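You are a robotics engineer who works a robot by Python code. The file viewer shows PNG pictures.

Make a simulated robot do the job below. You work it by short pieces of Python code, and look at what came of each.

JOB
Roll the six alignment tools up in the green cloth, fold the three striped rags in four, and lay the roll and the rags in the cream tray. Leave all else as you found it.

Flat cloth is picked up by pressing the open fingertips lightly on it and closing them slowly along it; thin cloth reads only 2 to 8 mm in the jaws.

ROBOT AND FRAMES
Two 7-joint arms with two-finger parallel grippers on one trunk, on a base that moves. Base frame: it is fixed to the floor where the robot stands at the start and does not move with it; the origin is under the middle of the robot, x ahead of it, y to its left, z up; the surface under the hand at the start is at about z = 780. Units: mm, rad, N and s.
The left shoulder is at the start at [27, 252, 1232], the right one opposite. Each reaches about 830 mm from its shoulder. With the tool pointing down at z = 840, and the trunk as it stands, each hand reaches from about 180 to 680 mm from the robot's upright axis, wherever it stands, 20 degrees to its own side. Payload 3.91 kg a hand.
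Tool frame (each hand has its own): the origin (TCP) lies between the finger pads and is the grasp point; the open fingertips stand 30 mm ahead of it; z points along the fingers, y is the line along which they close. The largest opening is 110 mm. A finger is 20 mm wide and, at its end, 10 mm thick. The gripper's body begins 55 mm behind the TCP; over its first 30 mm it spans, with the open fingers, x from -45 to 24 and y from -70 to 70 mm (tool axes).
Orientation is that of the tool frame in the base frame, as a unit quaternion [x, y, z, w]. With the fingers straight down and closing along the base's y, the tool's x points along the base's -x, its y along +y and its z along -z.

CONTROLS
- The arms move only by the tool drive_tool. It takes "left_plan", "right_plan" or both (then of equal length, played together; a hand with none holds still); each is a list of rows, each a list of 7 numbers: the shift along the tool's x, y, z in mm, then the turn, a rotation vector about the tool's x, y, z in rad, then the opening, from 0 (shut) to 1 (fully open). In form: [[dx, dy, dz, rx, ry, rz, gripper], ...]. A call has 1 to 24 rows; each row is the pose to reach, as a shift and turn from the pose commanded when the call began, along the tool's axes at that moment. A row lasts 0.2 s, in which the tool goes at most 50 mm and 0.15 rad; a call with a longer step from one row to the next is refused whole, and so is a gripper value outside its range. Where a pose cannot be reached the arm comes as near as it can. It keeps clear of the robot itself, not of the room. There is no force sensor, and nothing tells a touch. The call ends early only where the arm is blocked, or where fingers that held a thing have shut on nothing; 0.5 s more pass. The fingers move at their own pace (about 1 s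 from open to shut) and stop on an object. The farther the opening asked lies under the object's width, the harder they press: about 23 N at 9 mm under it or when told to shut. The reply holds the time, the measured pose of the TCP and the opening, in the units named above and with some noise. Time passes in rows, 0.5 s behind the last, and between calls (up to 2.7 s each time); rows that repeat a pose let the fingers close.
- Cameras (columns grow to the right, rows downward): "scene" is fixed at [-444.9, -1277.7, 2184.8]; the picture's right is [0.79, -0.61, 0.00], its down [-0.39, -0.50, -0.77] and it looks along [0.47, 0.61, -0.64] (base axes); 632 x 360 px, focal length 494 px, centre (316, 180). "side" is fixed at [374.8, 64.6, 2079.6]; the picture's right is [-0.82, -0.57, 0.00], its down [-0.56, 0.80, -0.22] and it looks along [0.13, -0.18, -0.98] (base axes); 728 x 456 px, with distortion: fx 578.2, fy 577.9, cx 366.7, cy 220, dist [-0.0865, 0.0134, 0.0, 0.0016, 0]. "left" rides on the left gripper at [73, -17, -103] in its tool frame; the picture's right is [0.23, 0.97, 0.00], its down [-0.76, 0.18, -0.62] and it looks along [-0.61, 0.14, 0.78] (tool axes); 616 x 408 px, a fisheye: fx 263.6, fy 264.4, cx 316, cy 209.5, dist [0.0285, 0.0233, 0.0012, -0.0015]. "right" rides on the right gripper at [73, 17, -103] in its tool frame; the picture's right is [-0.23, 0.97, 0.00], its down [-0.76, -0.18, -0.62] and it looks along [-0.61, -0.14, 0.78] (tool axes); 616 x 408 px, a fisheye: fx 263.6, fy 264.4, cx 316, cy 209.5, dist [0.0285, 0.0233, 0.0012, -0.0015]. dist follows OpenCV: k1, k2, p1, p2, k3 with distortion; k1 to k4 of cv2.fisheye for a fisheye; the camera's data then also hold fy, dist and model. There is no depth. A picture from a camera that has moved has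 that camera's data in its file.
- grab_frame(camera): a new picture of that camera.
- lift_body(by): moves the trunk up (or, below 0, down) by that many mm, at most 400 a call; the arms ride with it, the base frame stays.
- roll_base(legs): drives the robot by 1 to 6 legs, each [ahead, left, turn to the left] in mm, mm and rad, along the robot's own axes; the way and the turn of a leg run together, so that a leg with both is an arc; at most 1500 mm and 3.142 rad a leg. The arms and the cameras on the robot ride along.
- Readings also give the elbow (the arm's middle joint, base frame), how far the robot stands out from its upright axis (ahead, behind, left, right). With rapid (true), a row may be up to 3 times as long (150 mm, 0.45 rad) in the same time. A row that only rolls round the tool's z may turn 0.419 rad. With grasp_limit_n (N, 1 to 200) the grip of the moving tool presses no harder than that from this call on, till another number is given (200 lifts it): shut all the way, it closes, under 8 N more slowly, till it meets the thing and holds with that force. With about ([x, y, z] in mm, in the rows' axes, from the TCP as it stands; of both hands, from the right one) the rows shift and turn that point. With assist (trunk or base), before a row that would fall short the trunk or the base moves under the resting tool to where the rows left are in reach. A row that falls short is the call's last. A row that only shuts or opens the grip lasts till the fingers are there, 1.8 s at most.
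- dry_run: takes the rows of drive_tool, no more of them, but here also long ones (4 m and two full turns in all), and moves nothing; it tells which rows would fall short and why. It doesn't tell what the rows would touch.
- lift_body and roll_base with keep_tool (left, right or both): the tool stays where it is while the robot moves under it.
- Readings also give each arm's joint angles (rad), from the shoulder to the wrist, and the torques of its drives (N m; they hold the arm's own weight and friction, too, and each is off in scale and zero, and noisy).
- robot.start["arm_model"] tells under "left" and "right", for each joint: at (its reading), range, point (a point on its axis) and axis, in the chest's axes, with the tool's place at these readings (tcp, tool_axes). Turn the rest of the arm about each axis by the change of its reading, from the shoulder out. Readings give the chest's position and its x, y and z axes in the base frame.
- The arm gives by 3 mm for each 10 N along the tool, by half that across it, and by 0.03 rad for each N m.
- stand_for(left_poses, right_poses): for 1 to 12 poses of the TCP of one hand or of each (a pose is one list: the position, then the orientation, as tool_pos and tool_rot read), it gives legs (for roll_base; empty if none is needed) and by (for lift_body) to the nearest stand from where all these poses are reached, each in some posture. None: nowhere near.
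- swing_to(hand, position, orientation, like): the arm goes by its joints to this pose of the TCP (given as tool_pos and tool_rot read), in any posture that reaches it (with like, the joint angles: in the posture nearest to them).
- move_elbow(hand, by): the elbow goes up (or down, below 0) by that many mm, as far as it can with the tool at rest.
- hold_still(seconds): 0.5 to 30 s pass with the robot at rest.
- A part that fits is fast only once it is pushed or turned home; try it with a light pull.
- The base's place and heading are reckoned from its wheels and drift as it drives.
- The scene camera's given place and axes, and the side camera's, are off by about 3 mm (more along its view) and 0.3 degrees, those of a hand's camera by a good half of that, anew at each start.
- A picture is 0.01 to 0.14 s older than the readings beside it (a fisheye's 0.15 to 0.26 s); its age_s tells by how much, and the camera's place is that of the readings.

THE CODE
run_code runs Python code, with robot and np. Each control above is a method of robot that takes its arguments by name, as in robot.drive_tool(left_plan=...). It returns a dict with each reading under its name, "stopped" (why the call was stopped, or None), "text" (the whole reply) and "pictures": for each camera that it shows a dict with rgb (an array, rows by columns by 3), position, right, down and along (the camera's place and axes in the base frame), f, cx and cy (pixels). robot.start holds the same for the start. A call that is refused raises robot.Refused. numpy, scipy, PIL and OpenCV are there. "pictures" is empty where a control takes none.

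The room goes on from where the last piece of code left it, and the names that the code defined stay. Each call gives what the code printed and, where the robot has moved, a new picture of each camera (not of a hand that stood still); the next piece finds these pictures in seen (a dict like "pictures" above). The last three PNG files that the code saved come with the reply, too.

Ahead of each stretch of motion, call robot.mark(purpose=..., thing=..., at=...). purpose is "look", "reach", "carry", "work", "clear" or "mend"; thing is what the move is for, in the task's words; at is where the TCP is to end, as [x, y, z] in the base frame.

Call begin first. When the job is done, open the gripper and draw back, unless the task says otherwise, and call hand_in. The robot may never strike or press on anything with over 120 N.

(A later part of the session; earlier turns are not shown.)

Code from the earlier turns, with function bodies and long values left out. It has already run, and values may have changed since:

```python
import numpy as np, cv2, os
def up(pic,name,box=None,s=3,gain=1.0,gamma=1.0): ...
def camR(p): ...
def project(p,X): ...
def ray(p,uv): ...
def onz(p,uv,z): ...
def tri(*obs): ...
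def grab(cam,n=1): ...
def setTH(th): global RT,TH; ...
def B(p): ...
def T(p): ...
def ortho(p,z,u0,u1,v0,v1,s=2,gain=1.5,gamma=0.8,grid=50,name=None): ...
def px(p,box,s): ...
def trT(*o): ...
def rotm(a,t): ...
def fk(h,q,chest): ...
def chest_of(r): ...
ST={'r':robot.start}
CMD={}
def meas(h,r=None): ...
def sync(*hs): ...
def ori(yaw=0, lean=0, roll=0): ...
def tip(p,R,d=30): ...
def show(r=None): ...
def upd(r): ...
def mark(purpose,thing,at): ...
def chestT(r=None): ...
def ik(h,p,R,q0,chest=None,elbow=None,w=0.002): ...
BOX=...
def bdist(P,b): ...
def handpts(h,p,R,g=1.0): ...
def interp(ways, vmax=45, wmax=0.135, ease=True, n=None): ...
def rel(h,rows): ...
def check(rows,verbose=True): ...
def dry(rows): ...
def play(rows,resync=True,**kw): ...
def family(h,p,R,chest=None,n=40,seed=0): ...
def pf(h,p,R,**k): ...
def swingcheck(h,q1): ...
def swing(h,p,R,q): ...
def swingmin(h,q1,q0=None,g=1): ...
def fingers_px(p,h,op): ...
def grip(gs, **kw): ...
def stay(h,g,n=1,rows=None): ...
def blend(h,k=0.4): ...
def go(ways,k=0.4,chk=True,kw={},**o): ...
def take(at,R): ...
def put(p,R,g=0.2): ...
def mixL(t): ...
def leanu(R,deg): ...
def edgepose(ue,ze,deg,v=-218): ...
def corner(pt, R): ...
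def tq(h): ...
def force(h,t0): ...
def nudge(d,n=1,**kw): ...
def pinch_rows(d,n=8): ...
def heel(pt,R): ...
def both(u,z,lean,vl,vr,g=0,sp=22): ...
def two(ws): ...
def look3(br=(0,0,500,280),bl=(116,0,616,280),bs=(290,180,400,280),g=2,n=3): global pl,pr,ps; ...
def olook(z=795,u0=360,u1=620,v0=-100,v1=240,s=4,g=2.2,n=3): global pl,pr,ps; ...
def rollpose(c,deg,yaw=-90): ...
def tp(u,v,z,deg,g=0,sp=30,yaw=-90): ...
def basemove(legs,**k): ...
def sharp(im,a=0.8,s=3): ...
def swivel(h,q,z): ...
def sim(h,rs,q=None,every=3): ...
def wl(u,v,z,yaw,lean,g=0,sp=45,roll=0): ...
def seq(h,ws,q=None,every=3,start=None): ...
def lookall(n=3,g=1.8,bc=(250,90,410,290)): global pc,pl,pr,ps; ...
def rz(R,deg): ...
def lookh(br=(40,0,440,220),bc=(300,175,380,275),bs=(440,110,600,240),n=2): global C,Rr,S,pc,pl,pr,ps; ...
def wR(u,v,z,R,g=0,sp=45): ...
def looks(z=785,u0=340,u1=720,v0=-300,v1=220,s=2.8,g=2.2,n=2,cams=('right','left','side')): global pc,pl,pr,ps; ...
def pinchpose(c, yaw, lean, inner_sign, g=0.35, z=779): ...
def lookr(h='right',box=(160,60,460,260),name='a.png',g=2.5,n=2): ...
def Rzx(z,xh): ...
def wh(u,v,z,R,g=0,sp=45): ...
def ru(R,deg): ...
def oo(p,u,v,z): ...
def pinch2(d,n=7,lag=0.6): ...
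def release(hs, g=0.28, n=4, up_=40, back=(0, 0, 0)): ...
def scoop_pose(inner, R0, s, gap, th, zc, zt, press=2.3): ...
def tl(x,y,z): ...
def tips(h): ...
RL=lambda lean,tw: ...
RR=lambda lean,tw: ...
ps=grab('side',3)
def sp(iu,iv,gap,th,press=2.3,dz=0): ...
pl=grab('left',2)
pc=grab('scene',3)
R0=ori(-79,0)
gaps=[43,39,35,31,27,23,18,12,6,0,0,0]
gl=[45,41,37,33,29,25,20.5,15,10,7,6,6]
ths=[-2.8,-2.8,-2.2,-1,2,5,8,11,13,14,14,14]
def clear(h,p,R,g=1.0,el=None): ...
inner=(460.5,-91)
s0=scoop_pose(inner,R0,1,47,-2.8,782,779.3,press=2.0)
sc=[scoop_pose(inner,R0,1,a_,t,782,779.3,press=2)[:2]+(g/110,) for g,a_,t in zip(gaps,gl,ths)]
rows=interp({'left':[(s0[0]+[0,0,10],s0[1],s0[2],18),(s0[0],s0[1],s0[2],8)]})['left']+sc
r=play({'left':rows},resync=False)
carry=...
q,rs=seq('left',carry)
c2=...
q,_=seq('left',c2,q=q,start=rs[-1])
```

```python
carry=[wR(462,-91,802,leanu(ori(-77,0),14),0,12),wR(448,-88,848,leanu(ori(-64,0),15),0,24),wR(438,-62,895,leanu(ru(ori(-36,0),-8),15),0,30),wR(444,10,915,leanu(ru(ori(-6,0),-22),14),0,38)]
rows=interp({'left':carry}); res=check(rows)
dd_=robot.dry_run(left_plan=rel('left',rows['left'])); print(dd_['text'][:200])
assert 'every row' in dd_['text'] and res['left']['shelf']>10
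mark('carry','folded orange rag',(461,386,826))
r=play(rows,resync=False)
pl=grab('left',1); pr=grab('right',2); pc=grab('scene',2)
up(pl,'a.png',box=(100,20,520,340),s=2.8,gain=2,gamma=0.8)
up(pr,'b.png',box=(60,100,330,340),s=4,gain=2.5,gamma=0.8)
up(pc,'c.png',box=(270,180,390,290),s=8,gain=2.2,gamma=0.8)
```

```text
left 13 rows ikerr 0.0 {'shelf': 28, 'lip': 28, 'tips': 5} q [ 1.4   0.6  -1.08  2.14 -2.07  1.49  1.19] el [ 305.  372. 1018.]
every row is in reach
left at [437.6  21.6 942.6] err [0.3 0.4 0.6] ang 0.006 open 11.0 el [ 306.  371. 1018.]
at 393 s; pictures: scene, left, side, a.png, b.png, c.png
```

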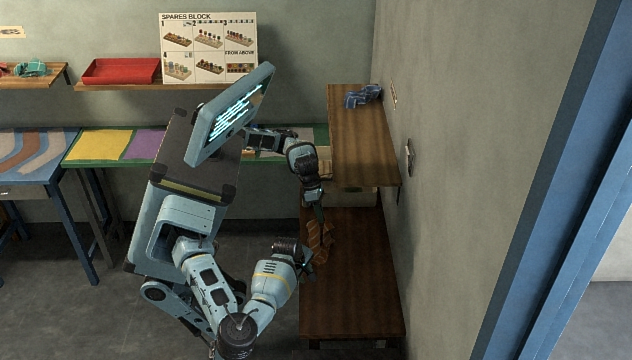

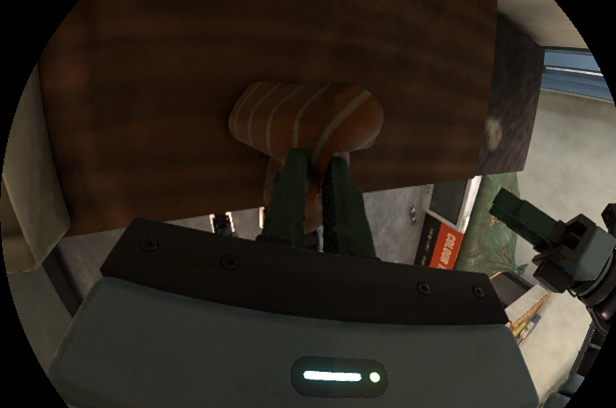

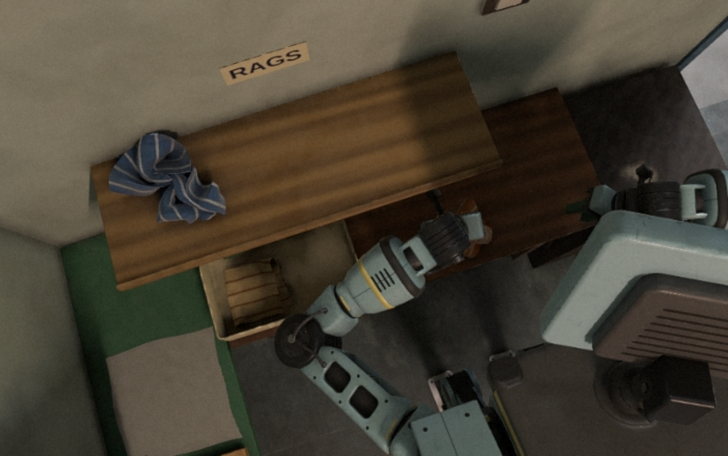

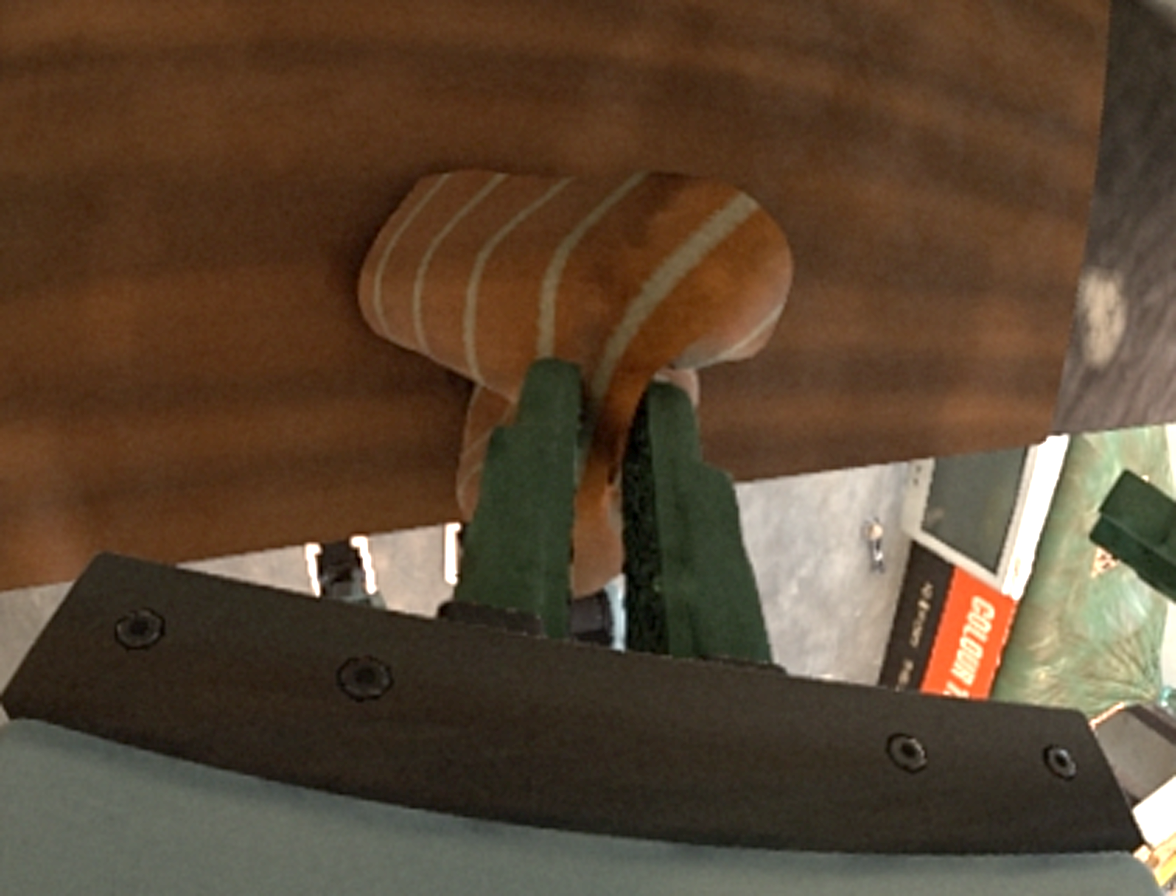

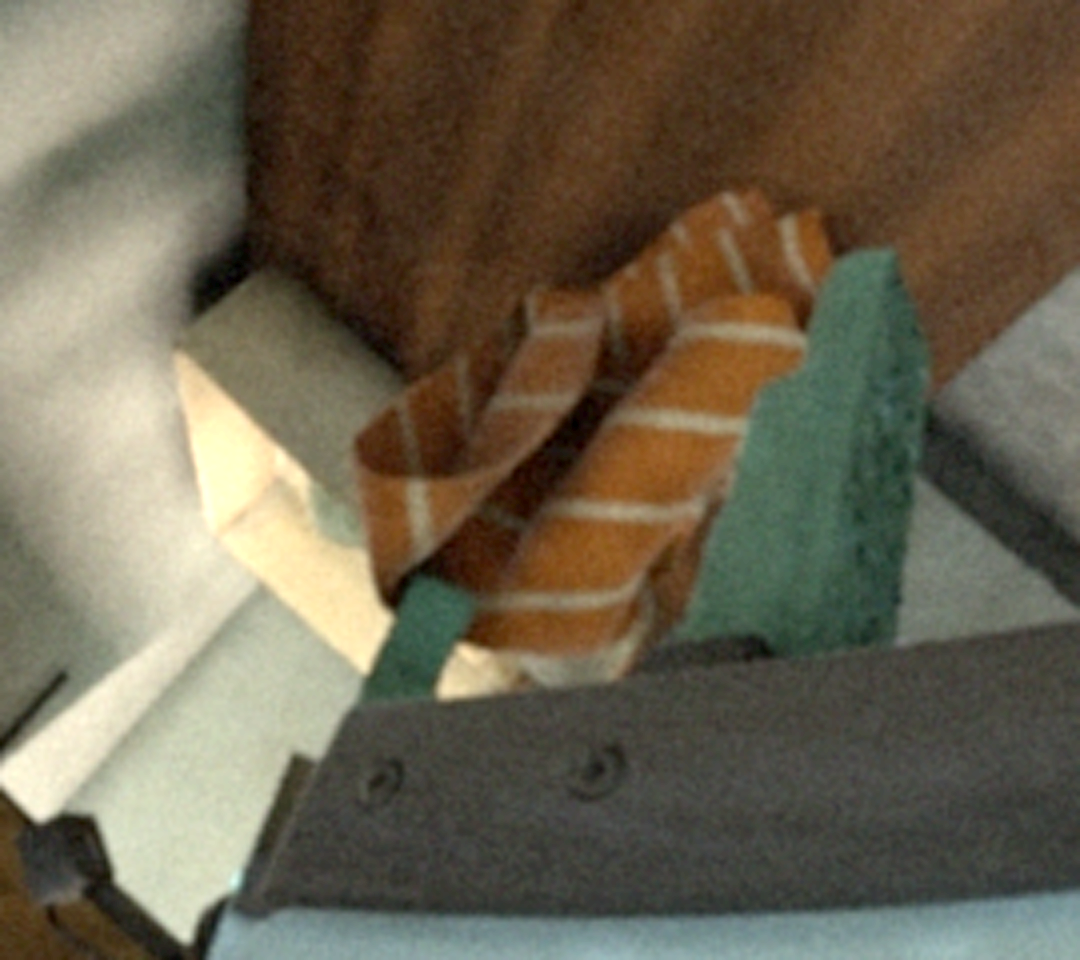

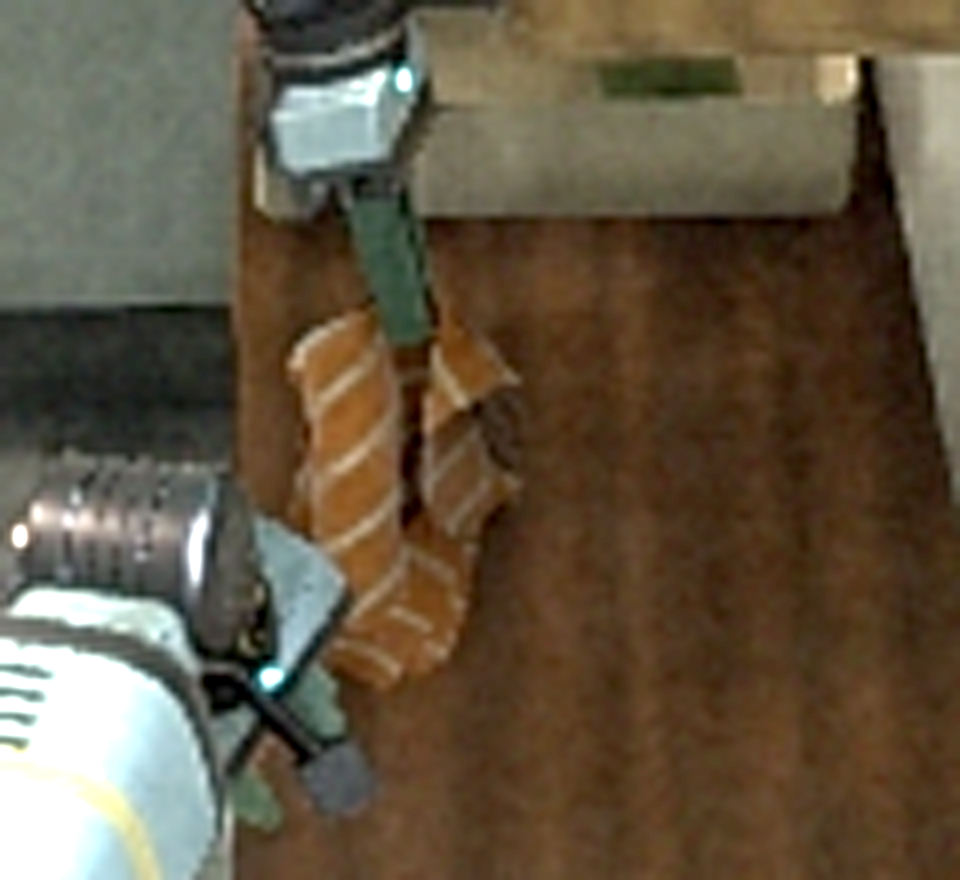

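```python
pl=grab('left',3); pr=grab('right',8); pc=grab('scene',8); ps=grab('side',5)
up(pr,'a.png',box=(135,135,285,285),s=7.5,gain=2.8,gamma=0.8)
up(pc,'b.png',box=(298,210,346,272),s=18,gain=2.4,gamma=0.8)
up(ps,'c.png',box=(445,195,515,265),s=14,gain=2.8,gamma=0.8)
```

```text
at 393 s; pictures: a.png, b.png, c.png
```

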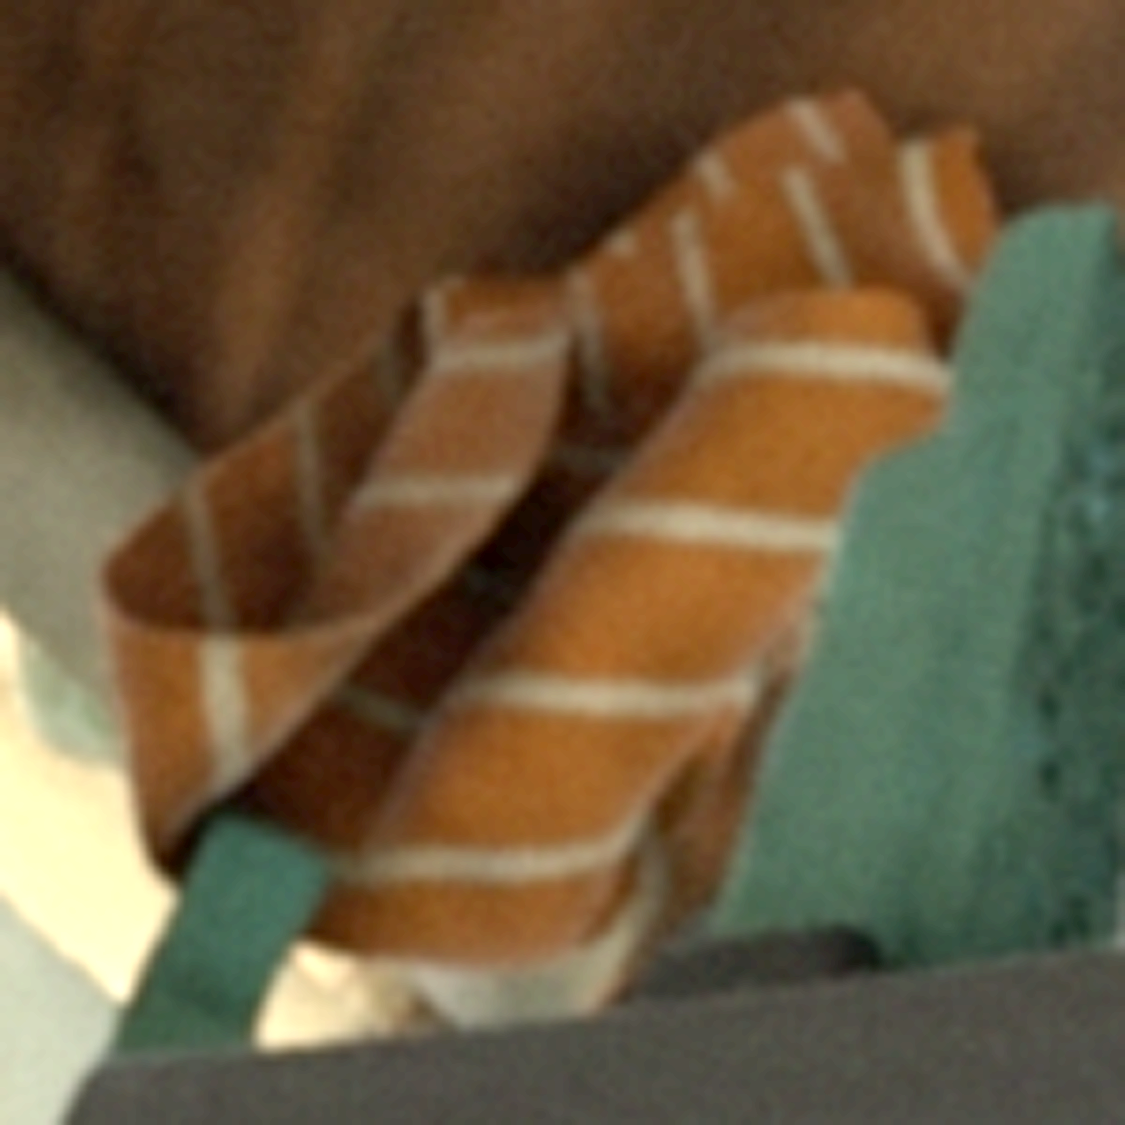

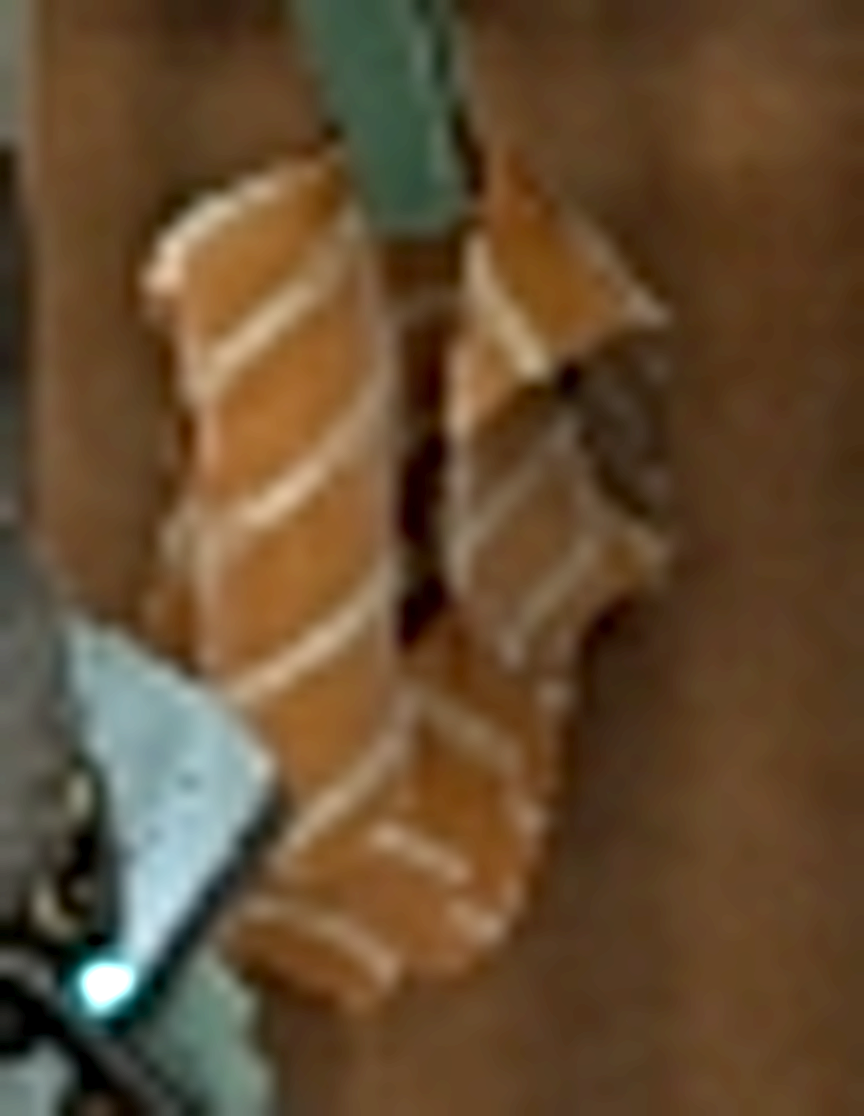

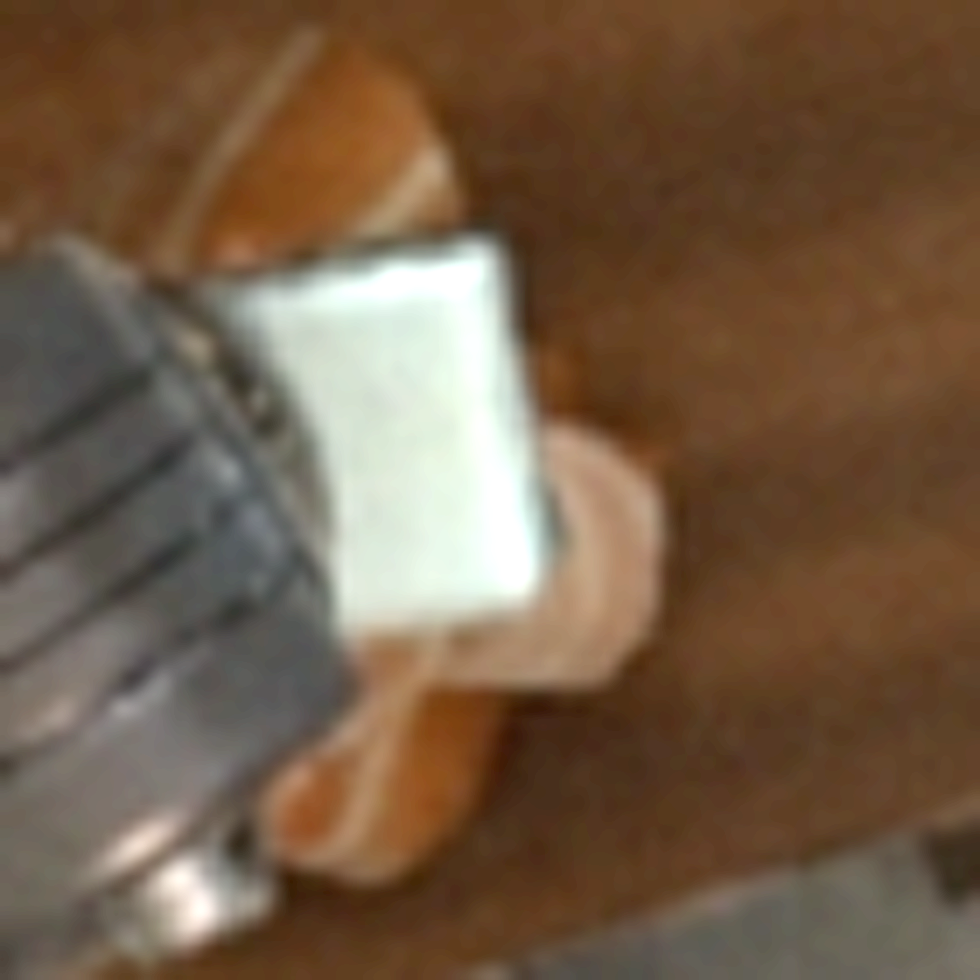

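```python
a=px(pr,(135,135,285,285),7.5); b=px(pc,(298,210,346,272),18); c=px(ps,(445,195,515,265),14)
print('c1',trT(a(852,90),b(470,965),c(570,345)))
print('c2',trT(a(972,128),b(365,1012),c(657,452)))
print('c1 s',trT(a(795,105),b(497,930)))
print('c2 s',trT(a(915,145),b(395,980)))
print('c2 s in',trT(a(960,280),b(300,910)))
print('right flap corner?',trT(a(570,280),b(510,665)), trT(a(440,283),b(662,570)))
print('mid edge',trT(a(105,570),b(665,315)))
print('crease1 end',trT(a(860,290),b(385,790)))
```

```text
c1 (array([453.5, -76.1, 784.3]), [[-3.4, -1.2], [-0.0, 0.4], [0.4, 1.8]])
c2 (array([432.5, -84.7, 780.6]), [[-3.0, -1.1], [0.2, 0.3], [0.6, 1.8]])
c1 s (array([459.3, -54. , 772.7]), [[-0.1, -0.6], [-0.2, -0.2]])
c2 s (array([437.3, -65.5, 771.2]), [[-0.3, -1.1], [-0.3, -0.2]])
c2 s in (array([416.5, -52.6, 777.8]), [[-1.1, -1.4], [-0.7, -0.1]])
right flap corner? (array([466. , -24.2, 817.2]), [[0.8, 2.5], [0.8, 0.5]]) (array([495.6,  10.5, 812. ]), [[-0.1, -0.5], [-0.2, -0.1]])
mid edge (array([493.1, -11.9, 909.6]), [[-0.2, -0.4], [-0.1, -0.1]])
crease1 end (array([435.2,  16.5, 738.6]), [[-1.0, -1.6], [-0.8, -0.2]])
at 393 s; pictures: none, as the robot has not moved
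```

```python
ortho(pr,784,370,530,-130,30,s=6,gain=2.8,name='a.png',grid=20)
ortho(pc,784,370,530,-130,30,s=6,gain=2.4,name='b.png',grid=20)
ortho(ps,784,370,530,-130,30,s=6,gain=2.8,name='c.png',grid=20)
show()
```

```text
left tcp [437.6  21.6 942.6] z [ 0.22 -0.37 -0.9 ] x [ 0.96 -0.1   0.27] open 11.0 elbow [ 306.  371. 1018.] q [ 1.4   0.6  -1.08  2.14 -2.06  1.5   1.18]
right tcp [ 378.9 -239.6  931.7] z [ 0.23  0.31 -0.92] x [ 0.78 -0.62 -0.01] open 33.3 elbow [ 215. -583. 1100.] q [ 1.55  1.11 -1.32  2.41 -1.94  1.24  1.96]
t 392.5 stopped None chest [  38.  -46. 1175.]
at 393 s; pictures: a.png, b.png, c.png
```

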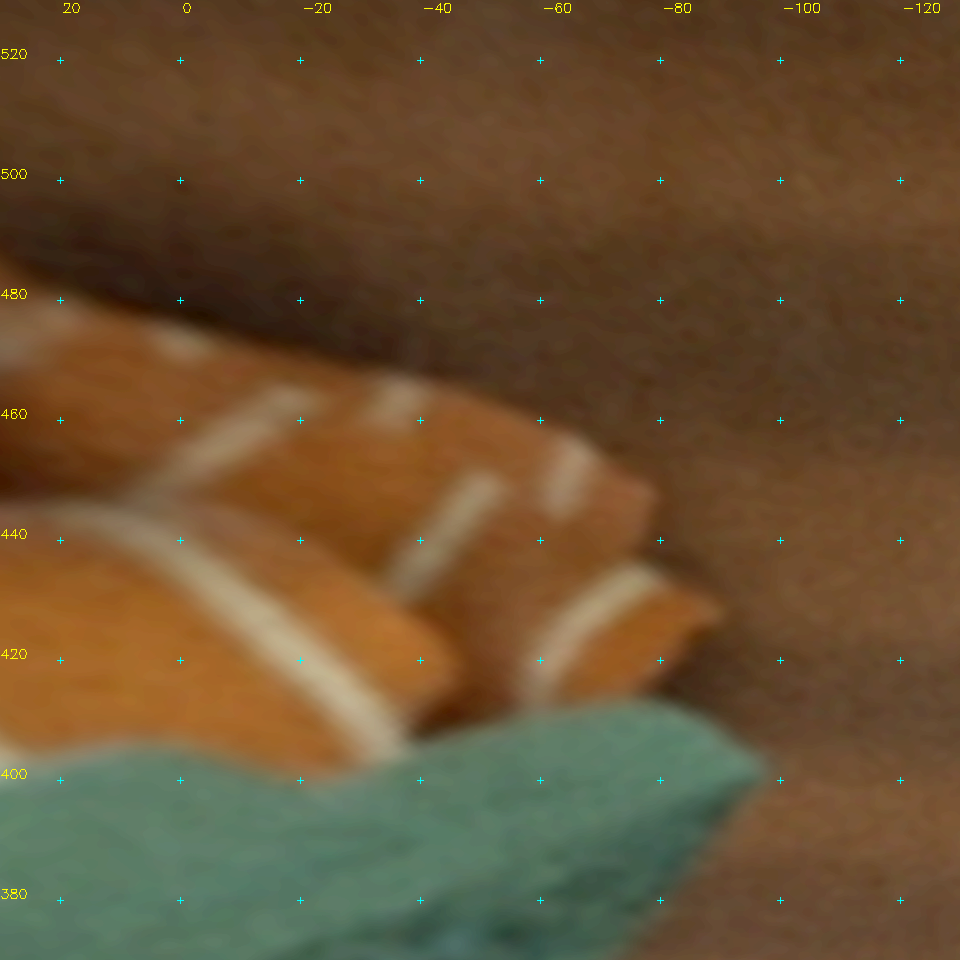

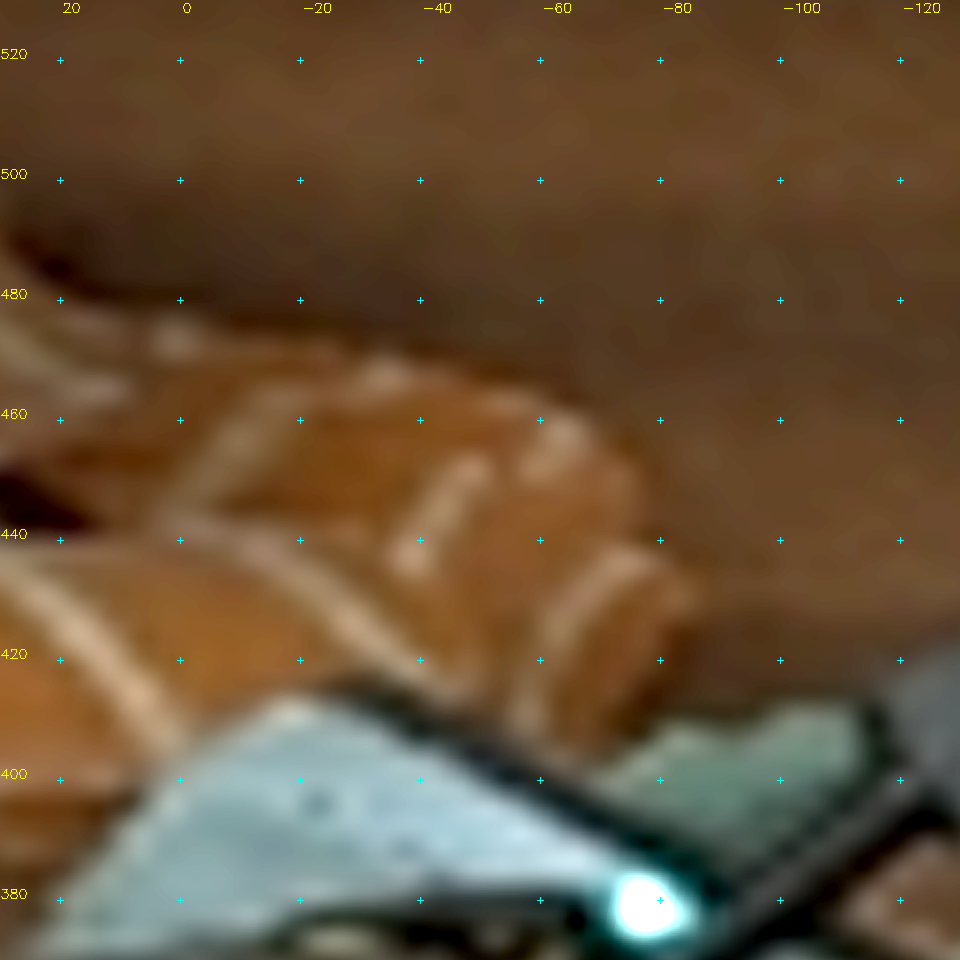

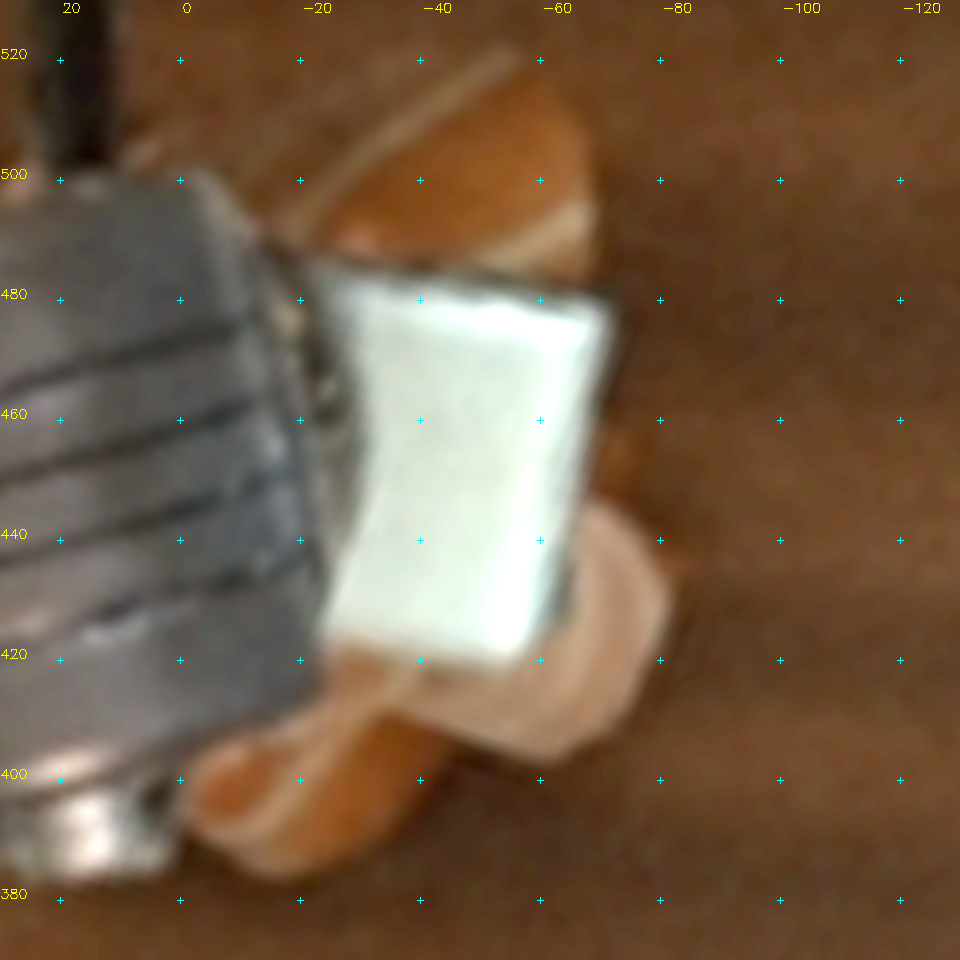

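```python
Rl1=leanu(ru(ori(-3,0),-32),12)
WL=[wR(448,60,868,Rl1,0,26),wR(450,98,822,Rl1,0,20),wR(450,102,818,Rl1,0.3,10),wR(440,135,870,Rl1,0.3,30),wR(425,165,915,leanu(ru(ori(-5,0),-40),14),0.3,35)]
pR,RR_=CMD['right']
WR=[wR(398,-215,895,leanu(ru(ori(-32,0),17),12),0.3),wR(408,-195,880,leanu(ru(ori(-22,0),15),10),0.3),wR(412,-185,874,leanu(ru(ori(-17,0),14),9),0.3),wR(420,-150,856,leanu(ru(ori(-5,0),12),6),0.3),wR(425,-115,840,leanu(ru(ori(6,0),10),4),0.3)]
rows=interp({'left':WL,'right':WR}); res=check(rows)
dd_=robot.dry_run(**{h+'_plan':rel(h,rs) for h,rs in rows.items()}); print(dd_['text'][:200])
assert 'every row' in dd_['text'] and min(v for h in res for k,v in res[h].items())>8
mark('mend','orange striped rag',WL[-1][0])
r=play(rows)
looks(784,360,560,-130,150,4,cams=('right','left','side'))
```

```text
left 12 rows ikerr 0.0 {'shelf': 34, 'trayR': 13, 'trayF': 21, 'lshelf': 52, 'lip': 34, 'tips': 24} q [ 1.06  1.23 -0.81  2.17 -1.5   0.97  0.54] el [ 154.  512. 1074.]
right 12 rows ikerr 0.0 {'tips': 55} q [ 1.64  0.57 -1.52  1.99 -1.94  1.38  1.31] el [ 334. -452. 1067.]
every row is in reach
left at [420.3 184.4 938.2] err [0.9 0.1 0.9] ang 0.005 open 32.7 el [ 155.  510. 1071.]
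right at [ 423.4 -119.4  868.5] err [ 0.4  0.8 -1. ] ang 0.005 open 33.3 el [ 334. -450. 1066.]
at 396 s; pictures: scene, right, left, side, a.png, b.png, c.png
```

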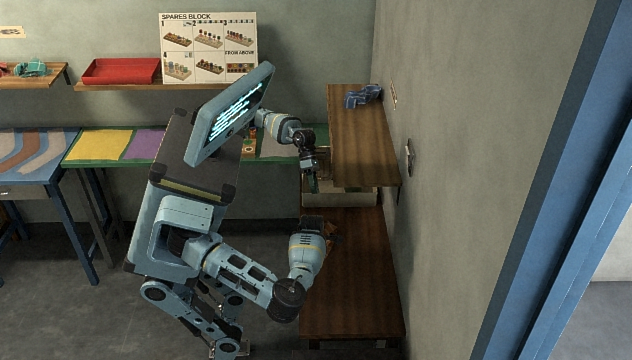

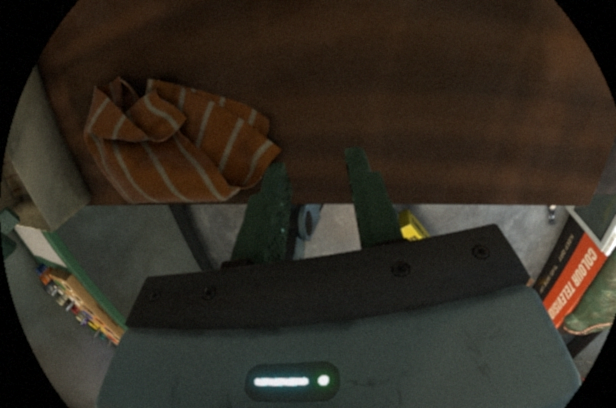

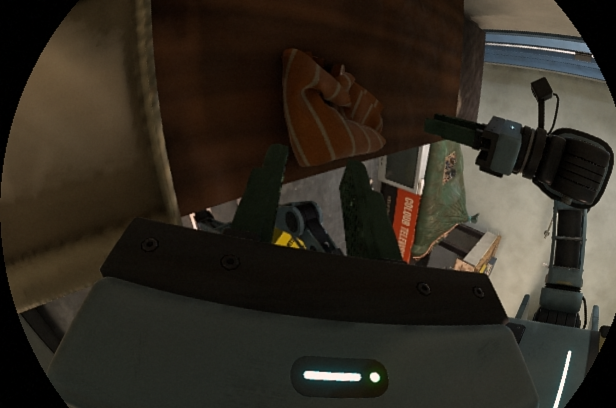

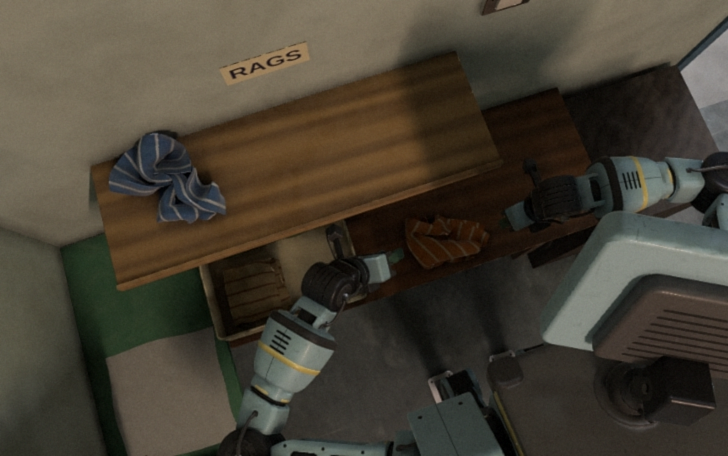

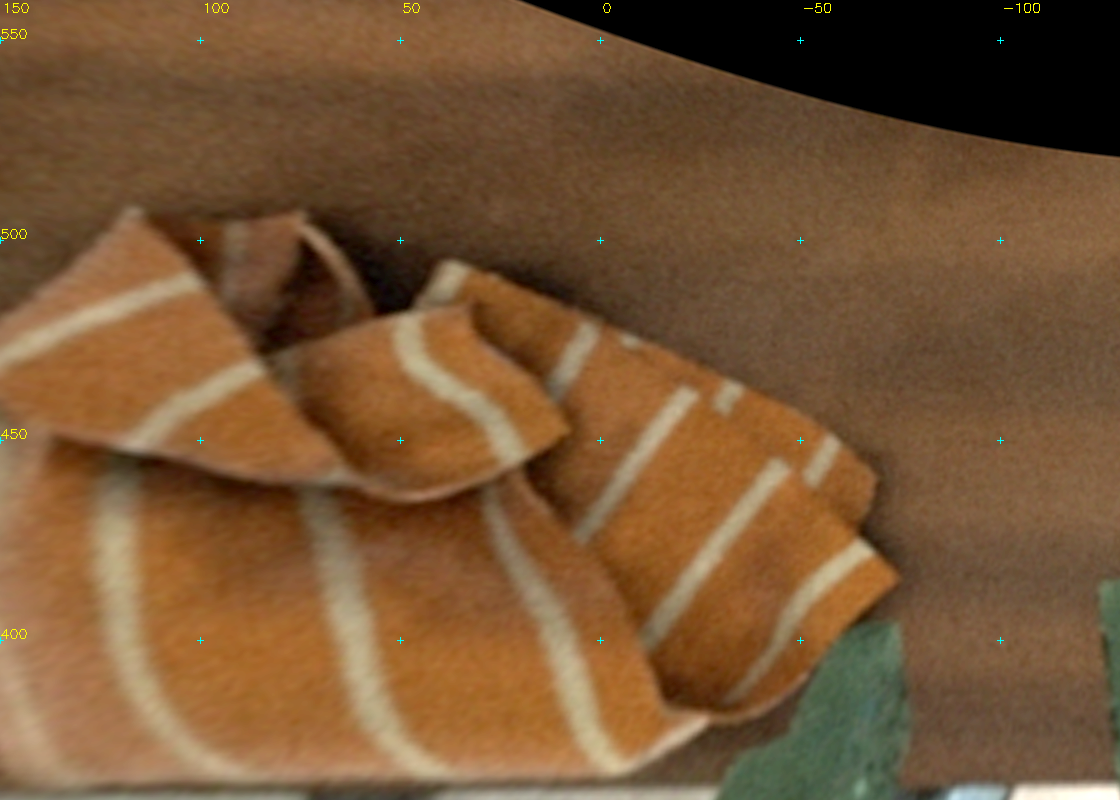

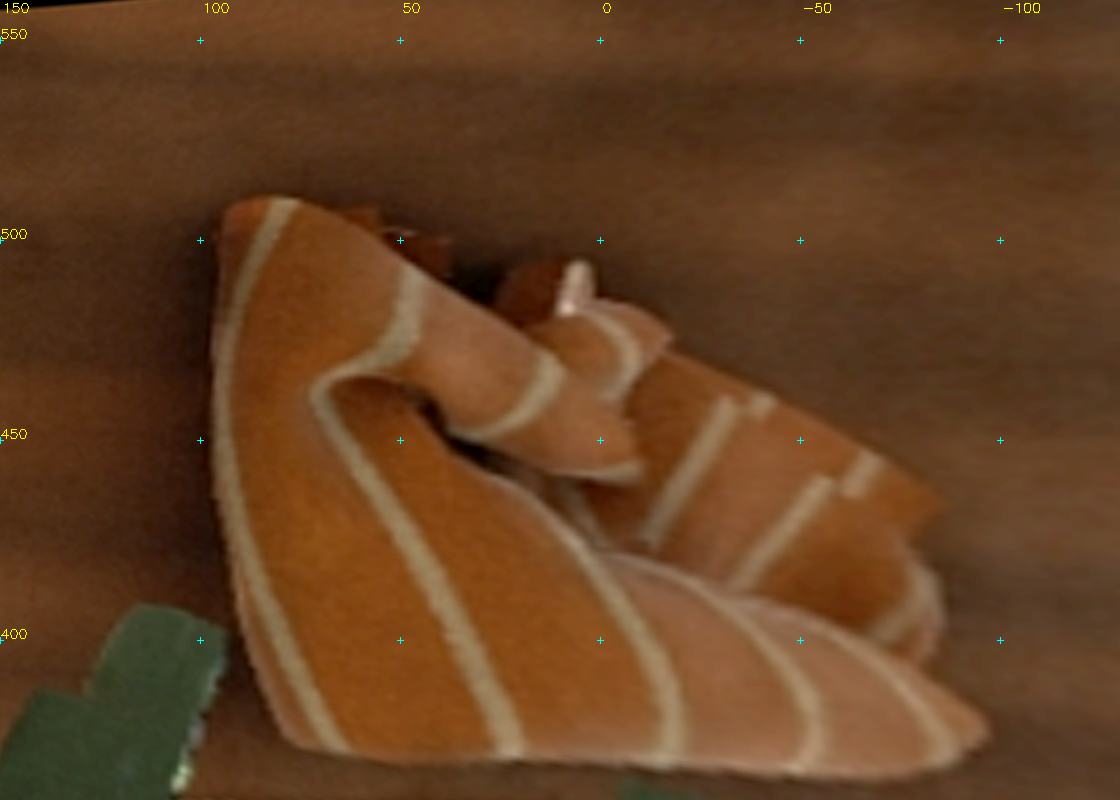

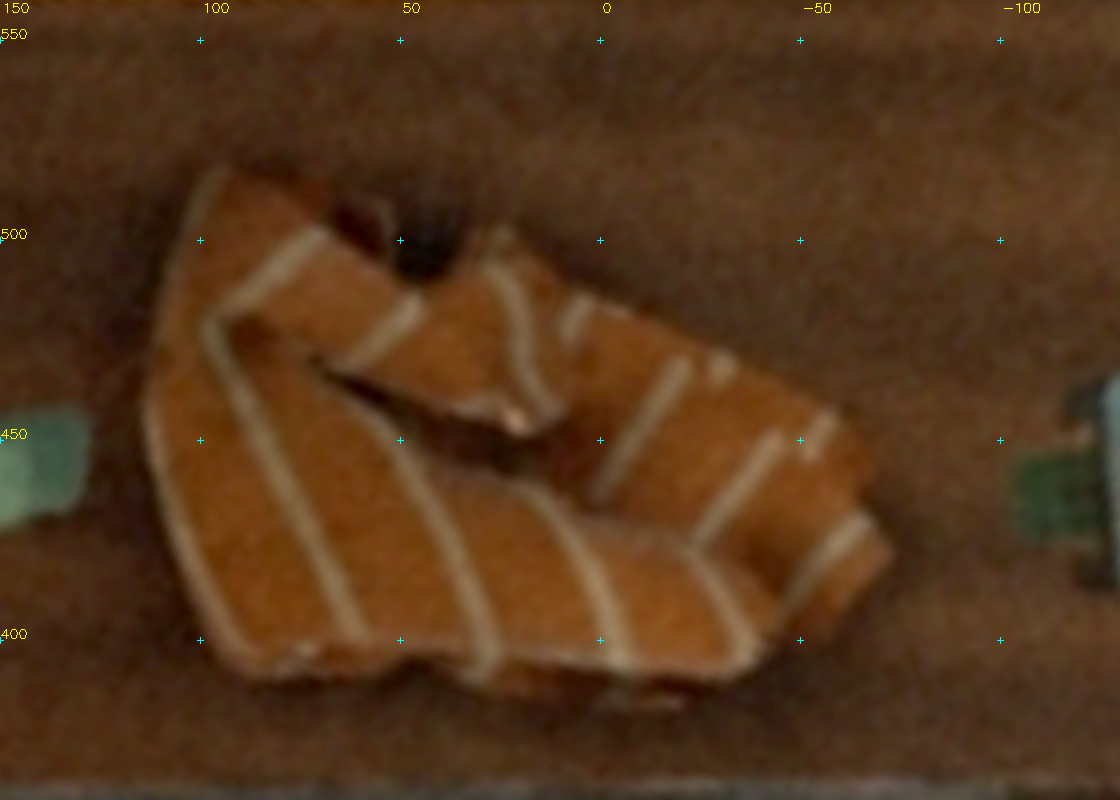

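```python
R0=ori(2,0)
def sp(iu,iv,gap,th,press=2.3,dz=0):
    a_=scoop_pose((iu,iv),R0,-1,gap,th,782.9,782,press=press); return (a_[0]+[0,0,dz],a_[1],a_[2])
s0=sp(415.5,-45,37,-1.2)
rows=interp({'right':[sp(415.5,-48,37,-1.2,dz=20)+(24,),s0+(9,)]})
res=check(rows); assert min(v for k,v in res['right'].items() if k!='tips')>8
mark('mend','corner of the orange rag',s0[0])
r=play(rows,resync=False)
pr=grab('right',4)
up(pr,'a.png',box=(220,80,420,230),s=6,gain=2.6,gamma=0.8)
ortho(pr,783,370,470,-110,0,s=8,gain=2.6,name='b.png',grid=20)
```

```text
right 6 rows ikerr 0.0 {'tips': 0} q [ 1.58  0.3  -1.61  1.74 -1.97  1.46  1.42] el [ 355. -368. 1038.]
right at [415.7 -64.7 812.9] err [-0.4 -0.6  2.6] ang 0.008 open 36.3 el [ 354. -370. 1038.]
at 397 s; pictures: scene, right, side, a.png, b.png
```

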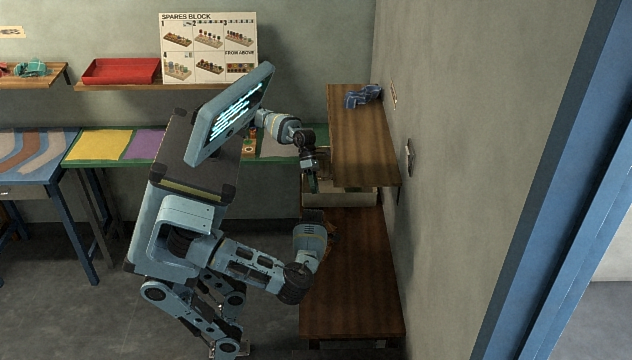

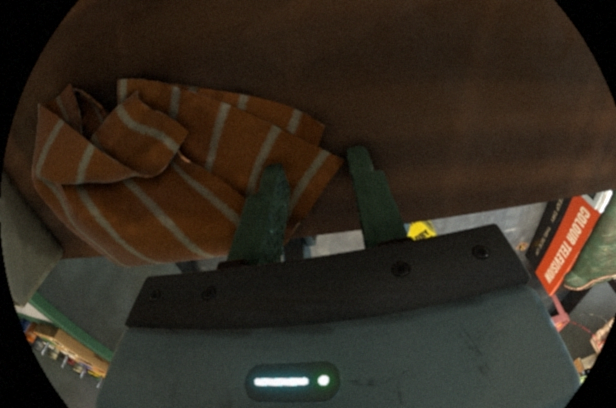

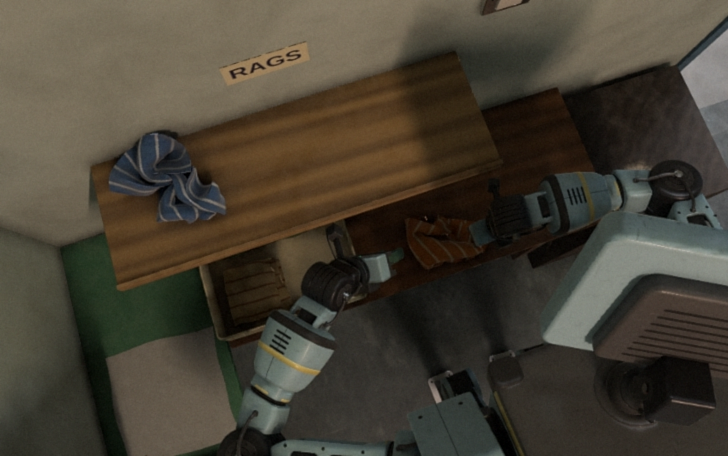

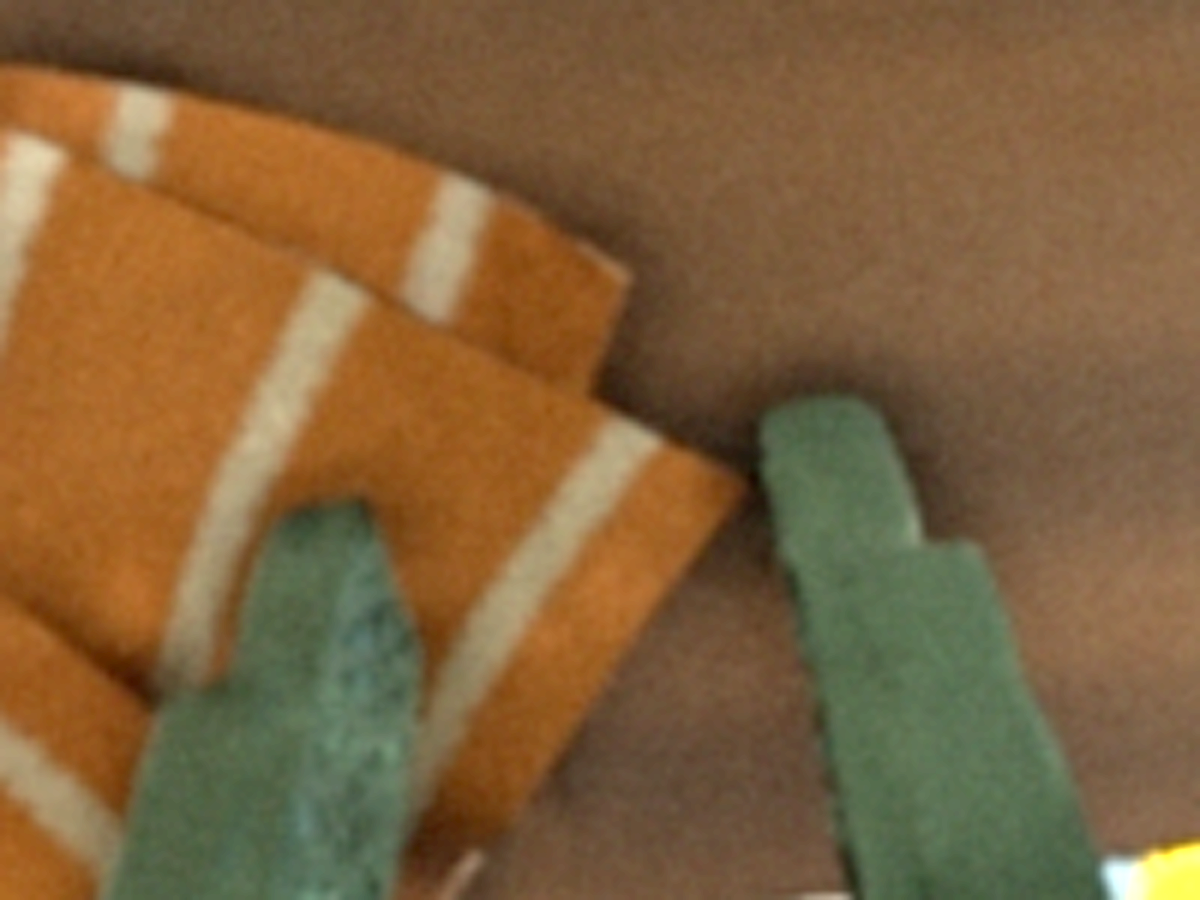

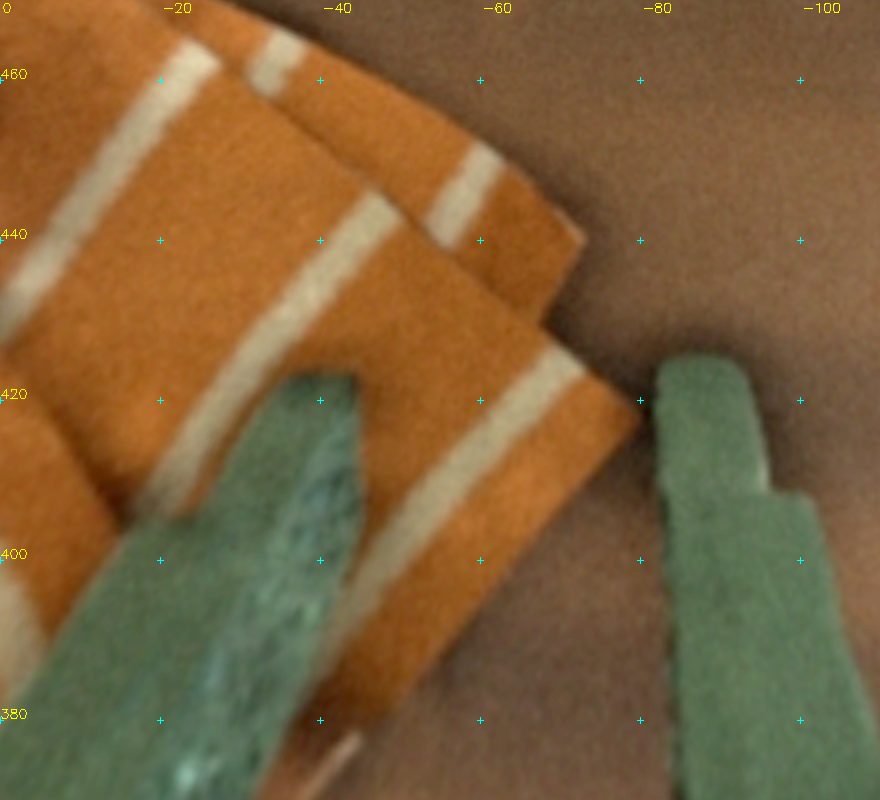

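```python
gaps=[33,30,27,23,18,12,6,0,0,0]; ths=[-1.2,-1,2,6,11,16,19,21,22,22]; gl=[35,31.5,28.5,25,20.5,15,9,5,3,3]
def spp(iu,iv,gap,th):
    a_=scoop_pose((iu,iv),R0,-1,gap,th,782.9,782,press=2.3); return a_
sc=[spp(416,-45.5,a_,t)[:2]+(g/110,) for g,a_,t in zip(gaps,gl,ths)]
res=check({'right':sc}); print(sc[-1][1][:,2].round(2))
assert min(v for k,v in res['right'].items() if k!='tips')>8
r=play({'right':sc},resync=False)
pr=grab('right',3); pl=grab('left',2)
up(pr,'a.png',box=(200,60,420,230),s=5.5,gain=2.6,gamma=0.8)
up(pl,'b.png',box=(270,30,490,190),s=5.5,gain=2.6,gamma=0.8)
```

```text
right 10 rows ikerr 0.0 {'table': 57, 'tips': 0} q [ 1.64 -0.02 -1.72  1.44 -1.93  1.78  1.47] el [ 366. -263. 1052.]
[ 0.01 -0.37 -0.93]
right at [416.2 -36.6 815.2] err [ 0.6 -0.9  2.5] ang 0.010 open 1.9 el [ 367. -263. 1052.]
at 400 s; pictures: scene, right, side, a.png, b.png
```

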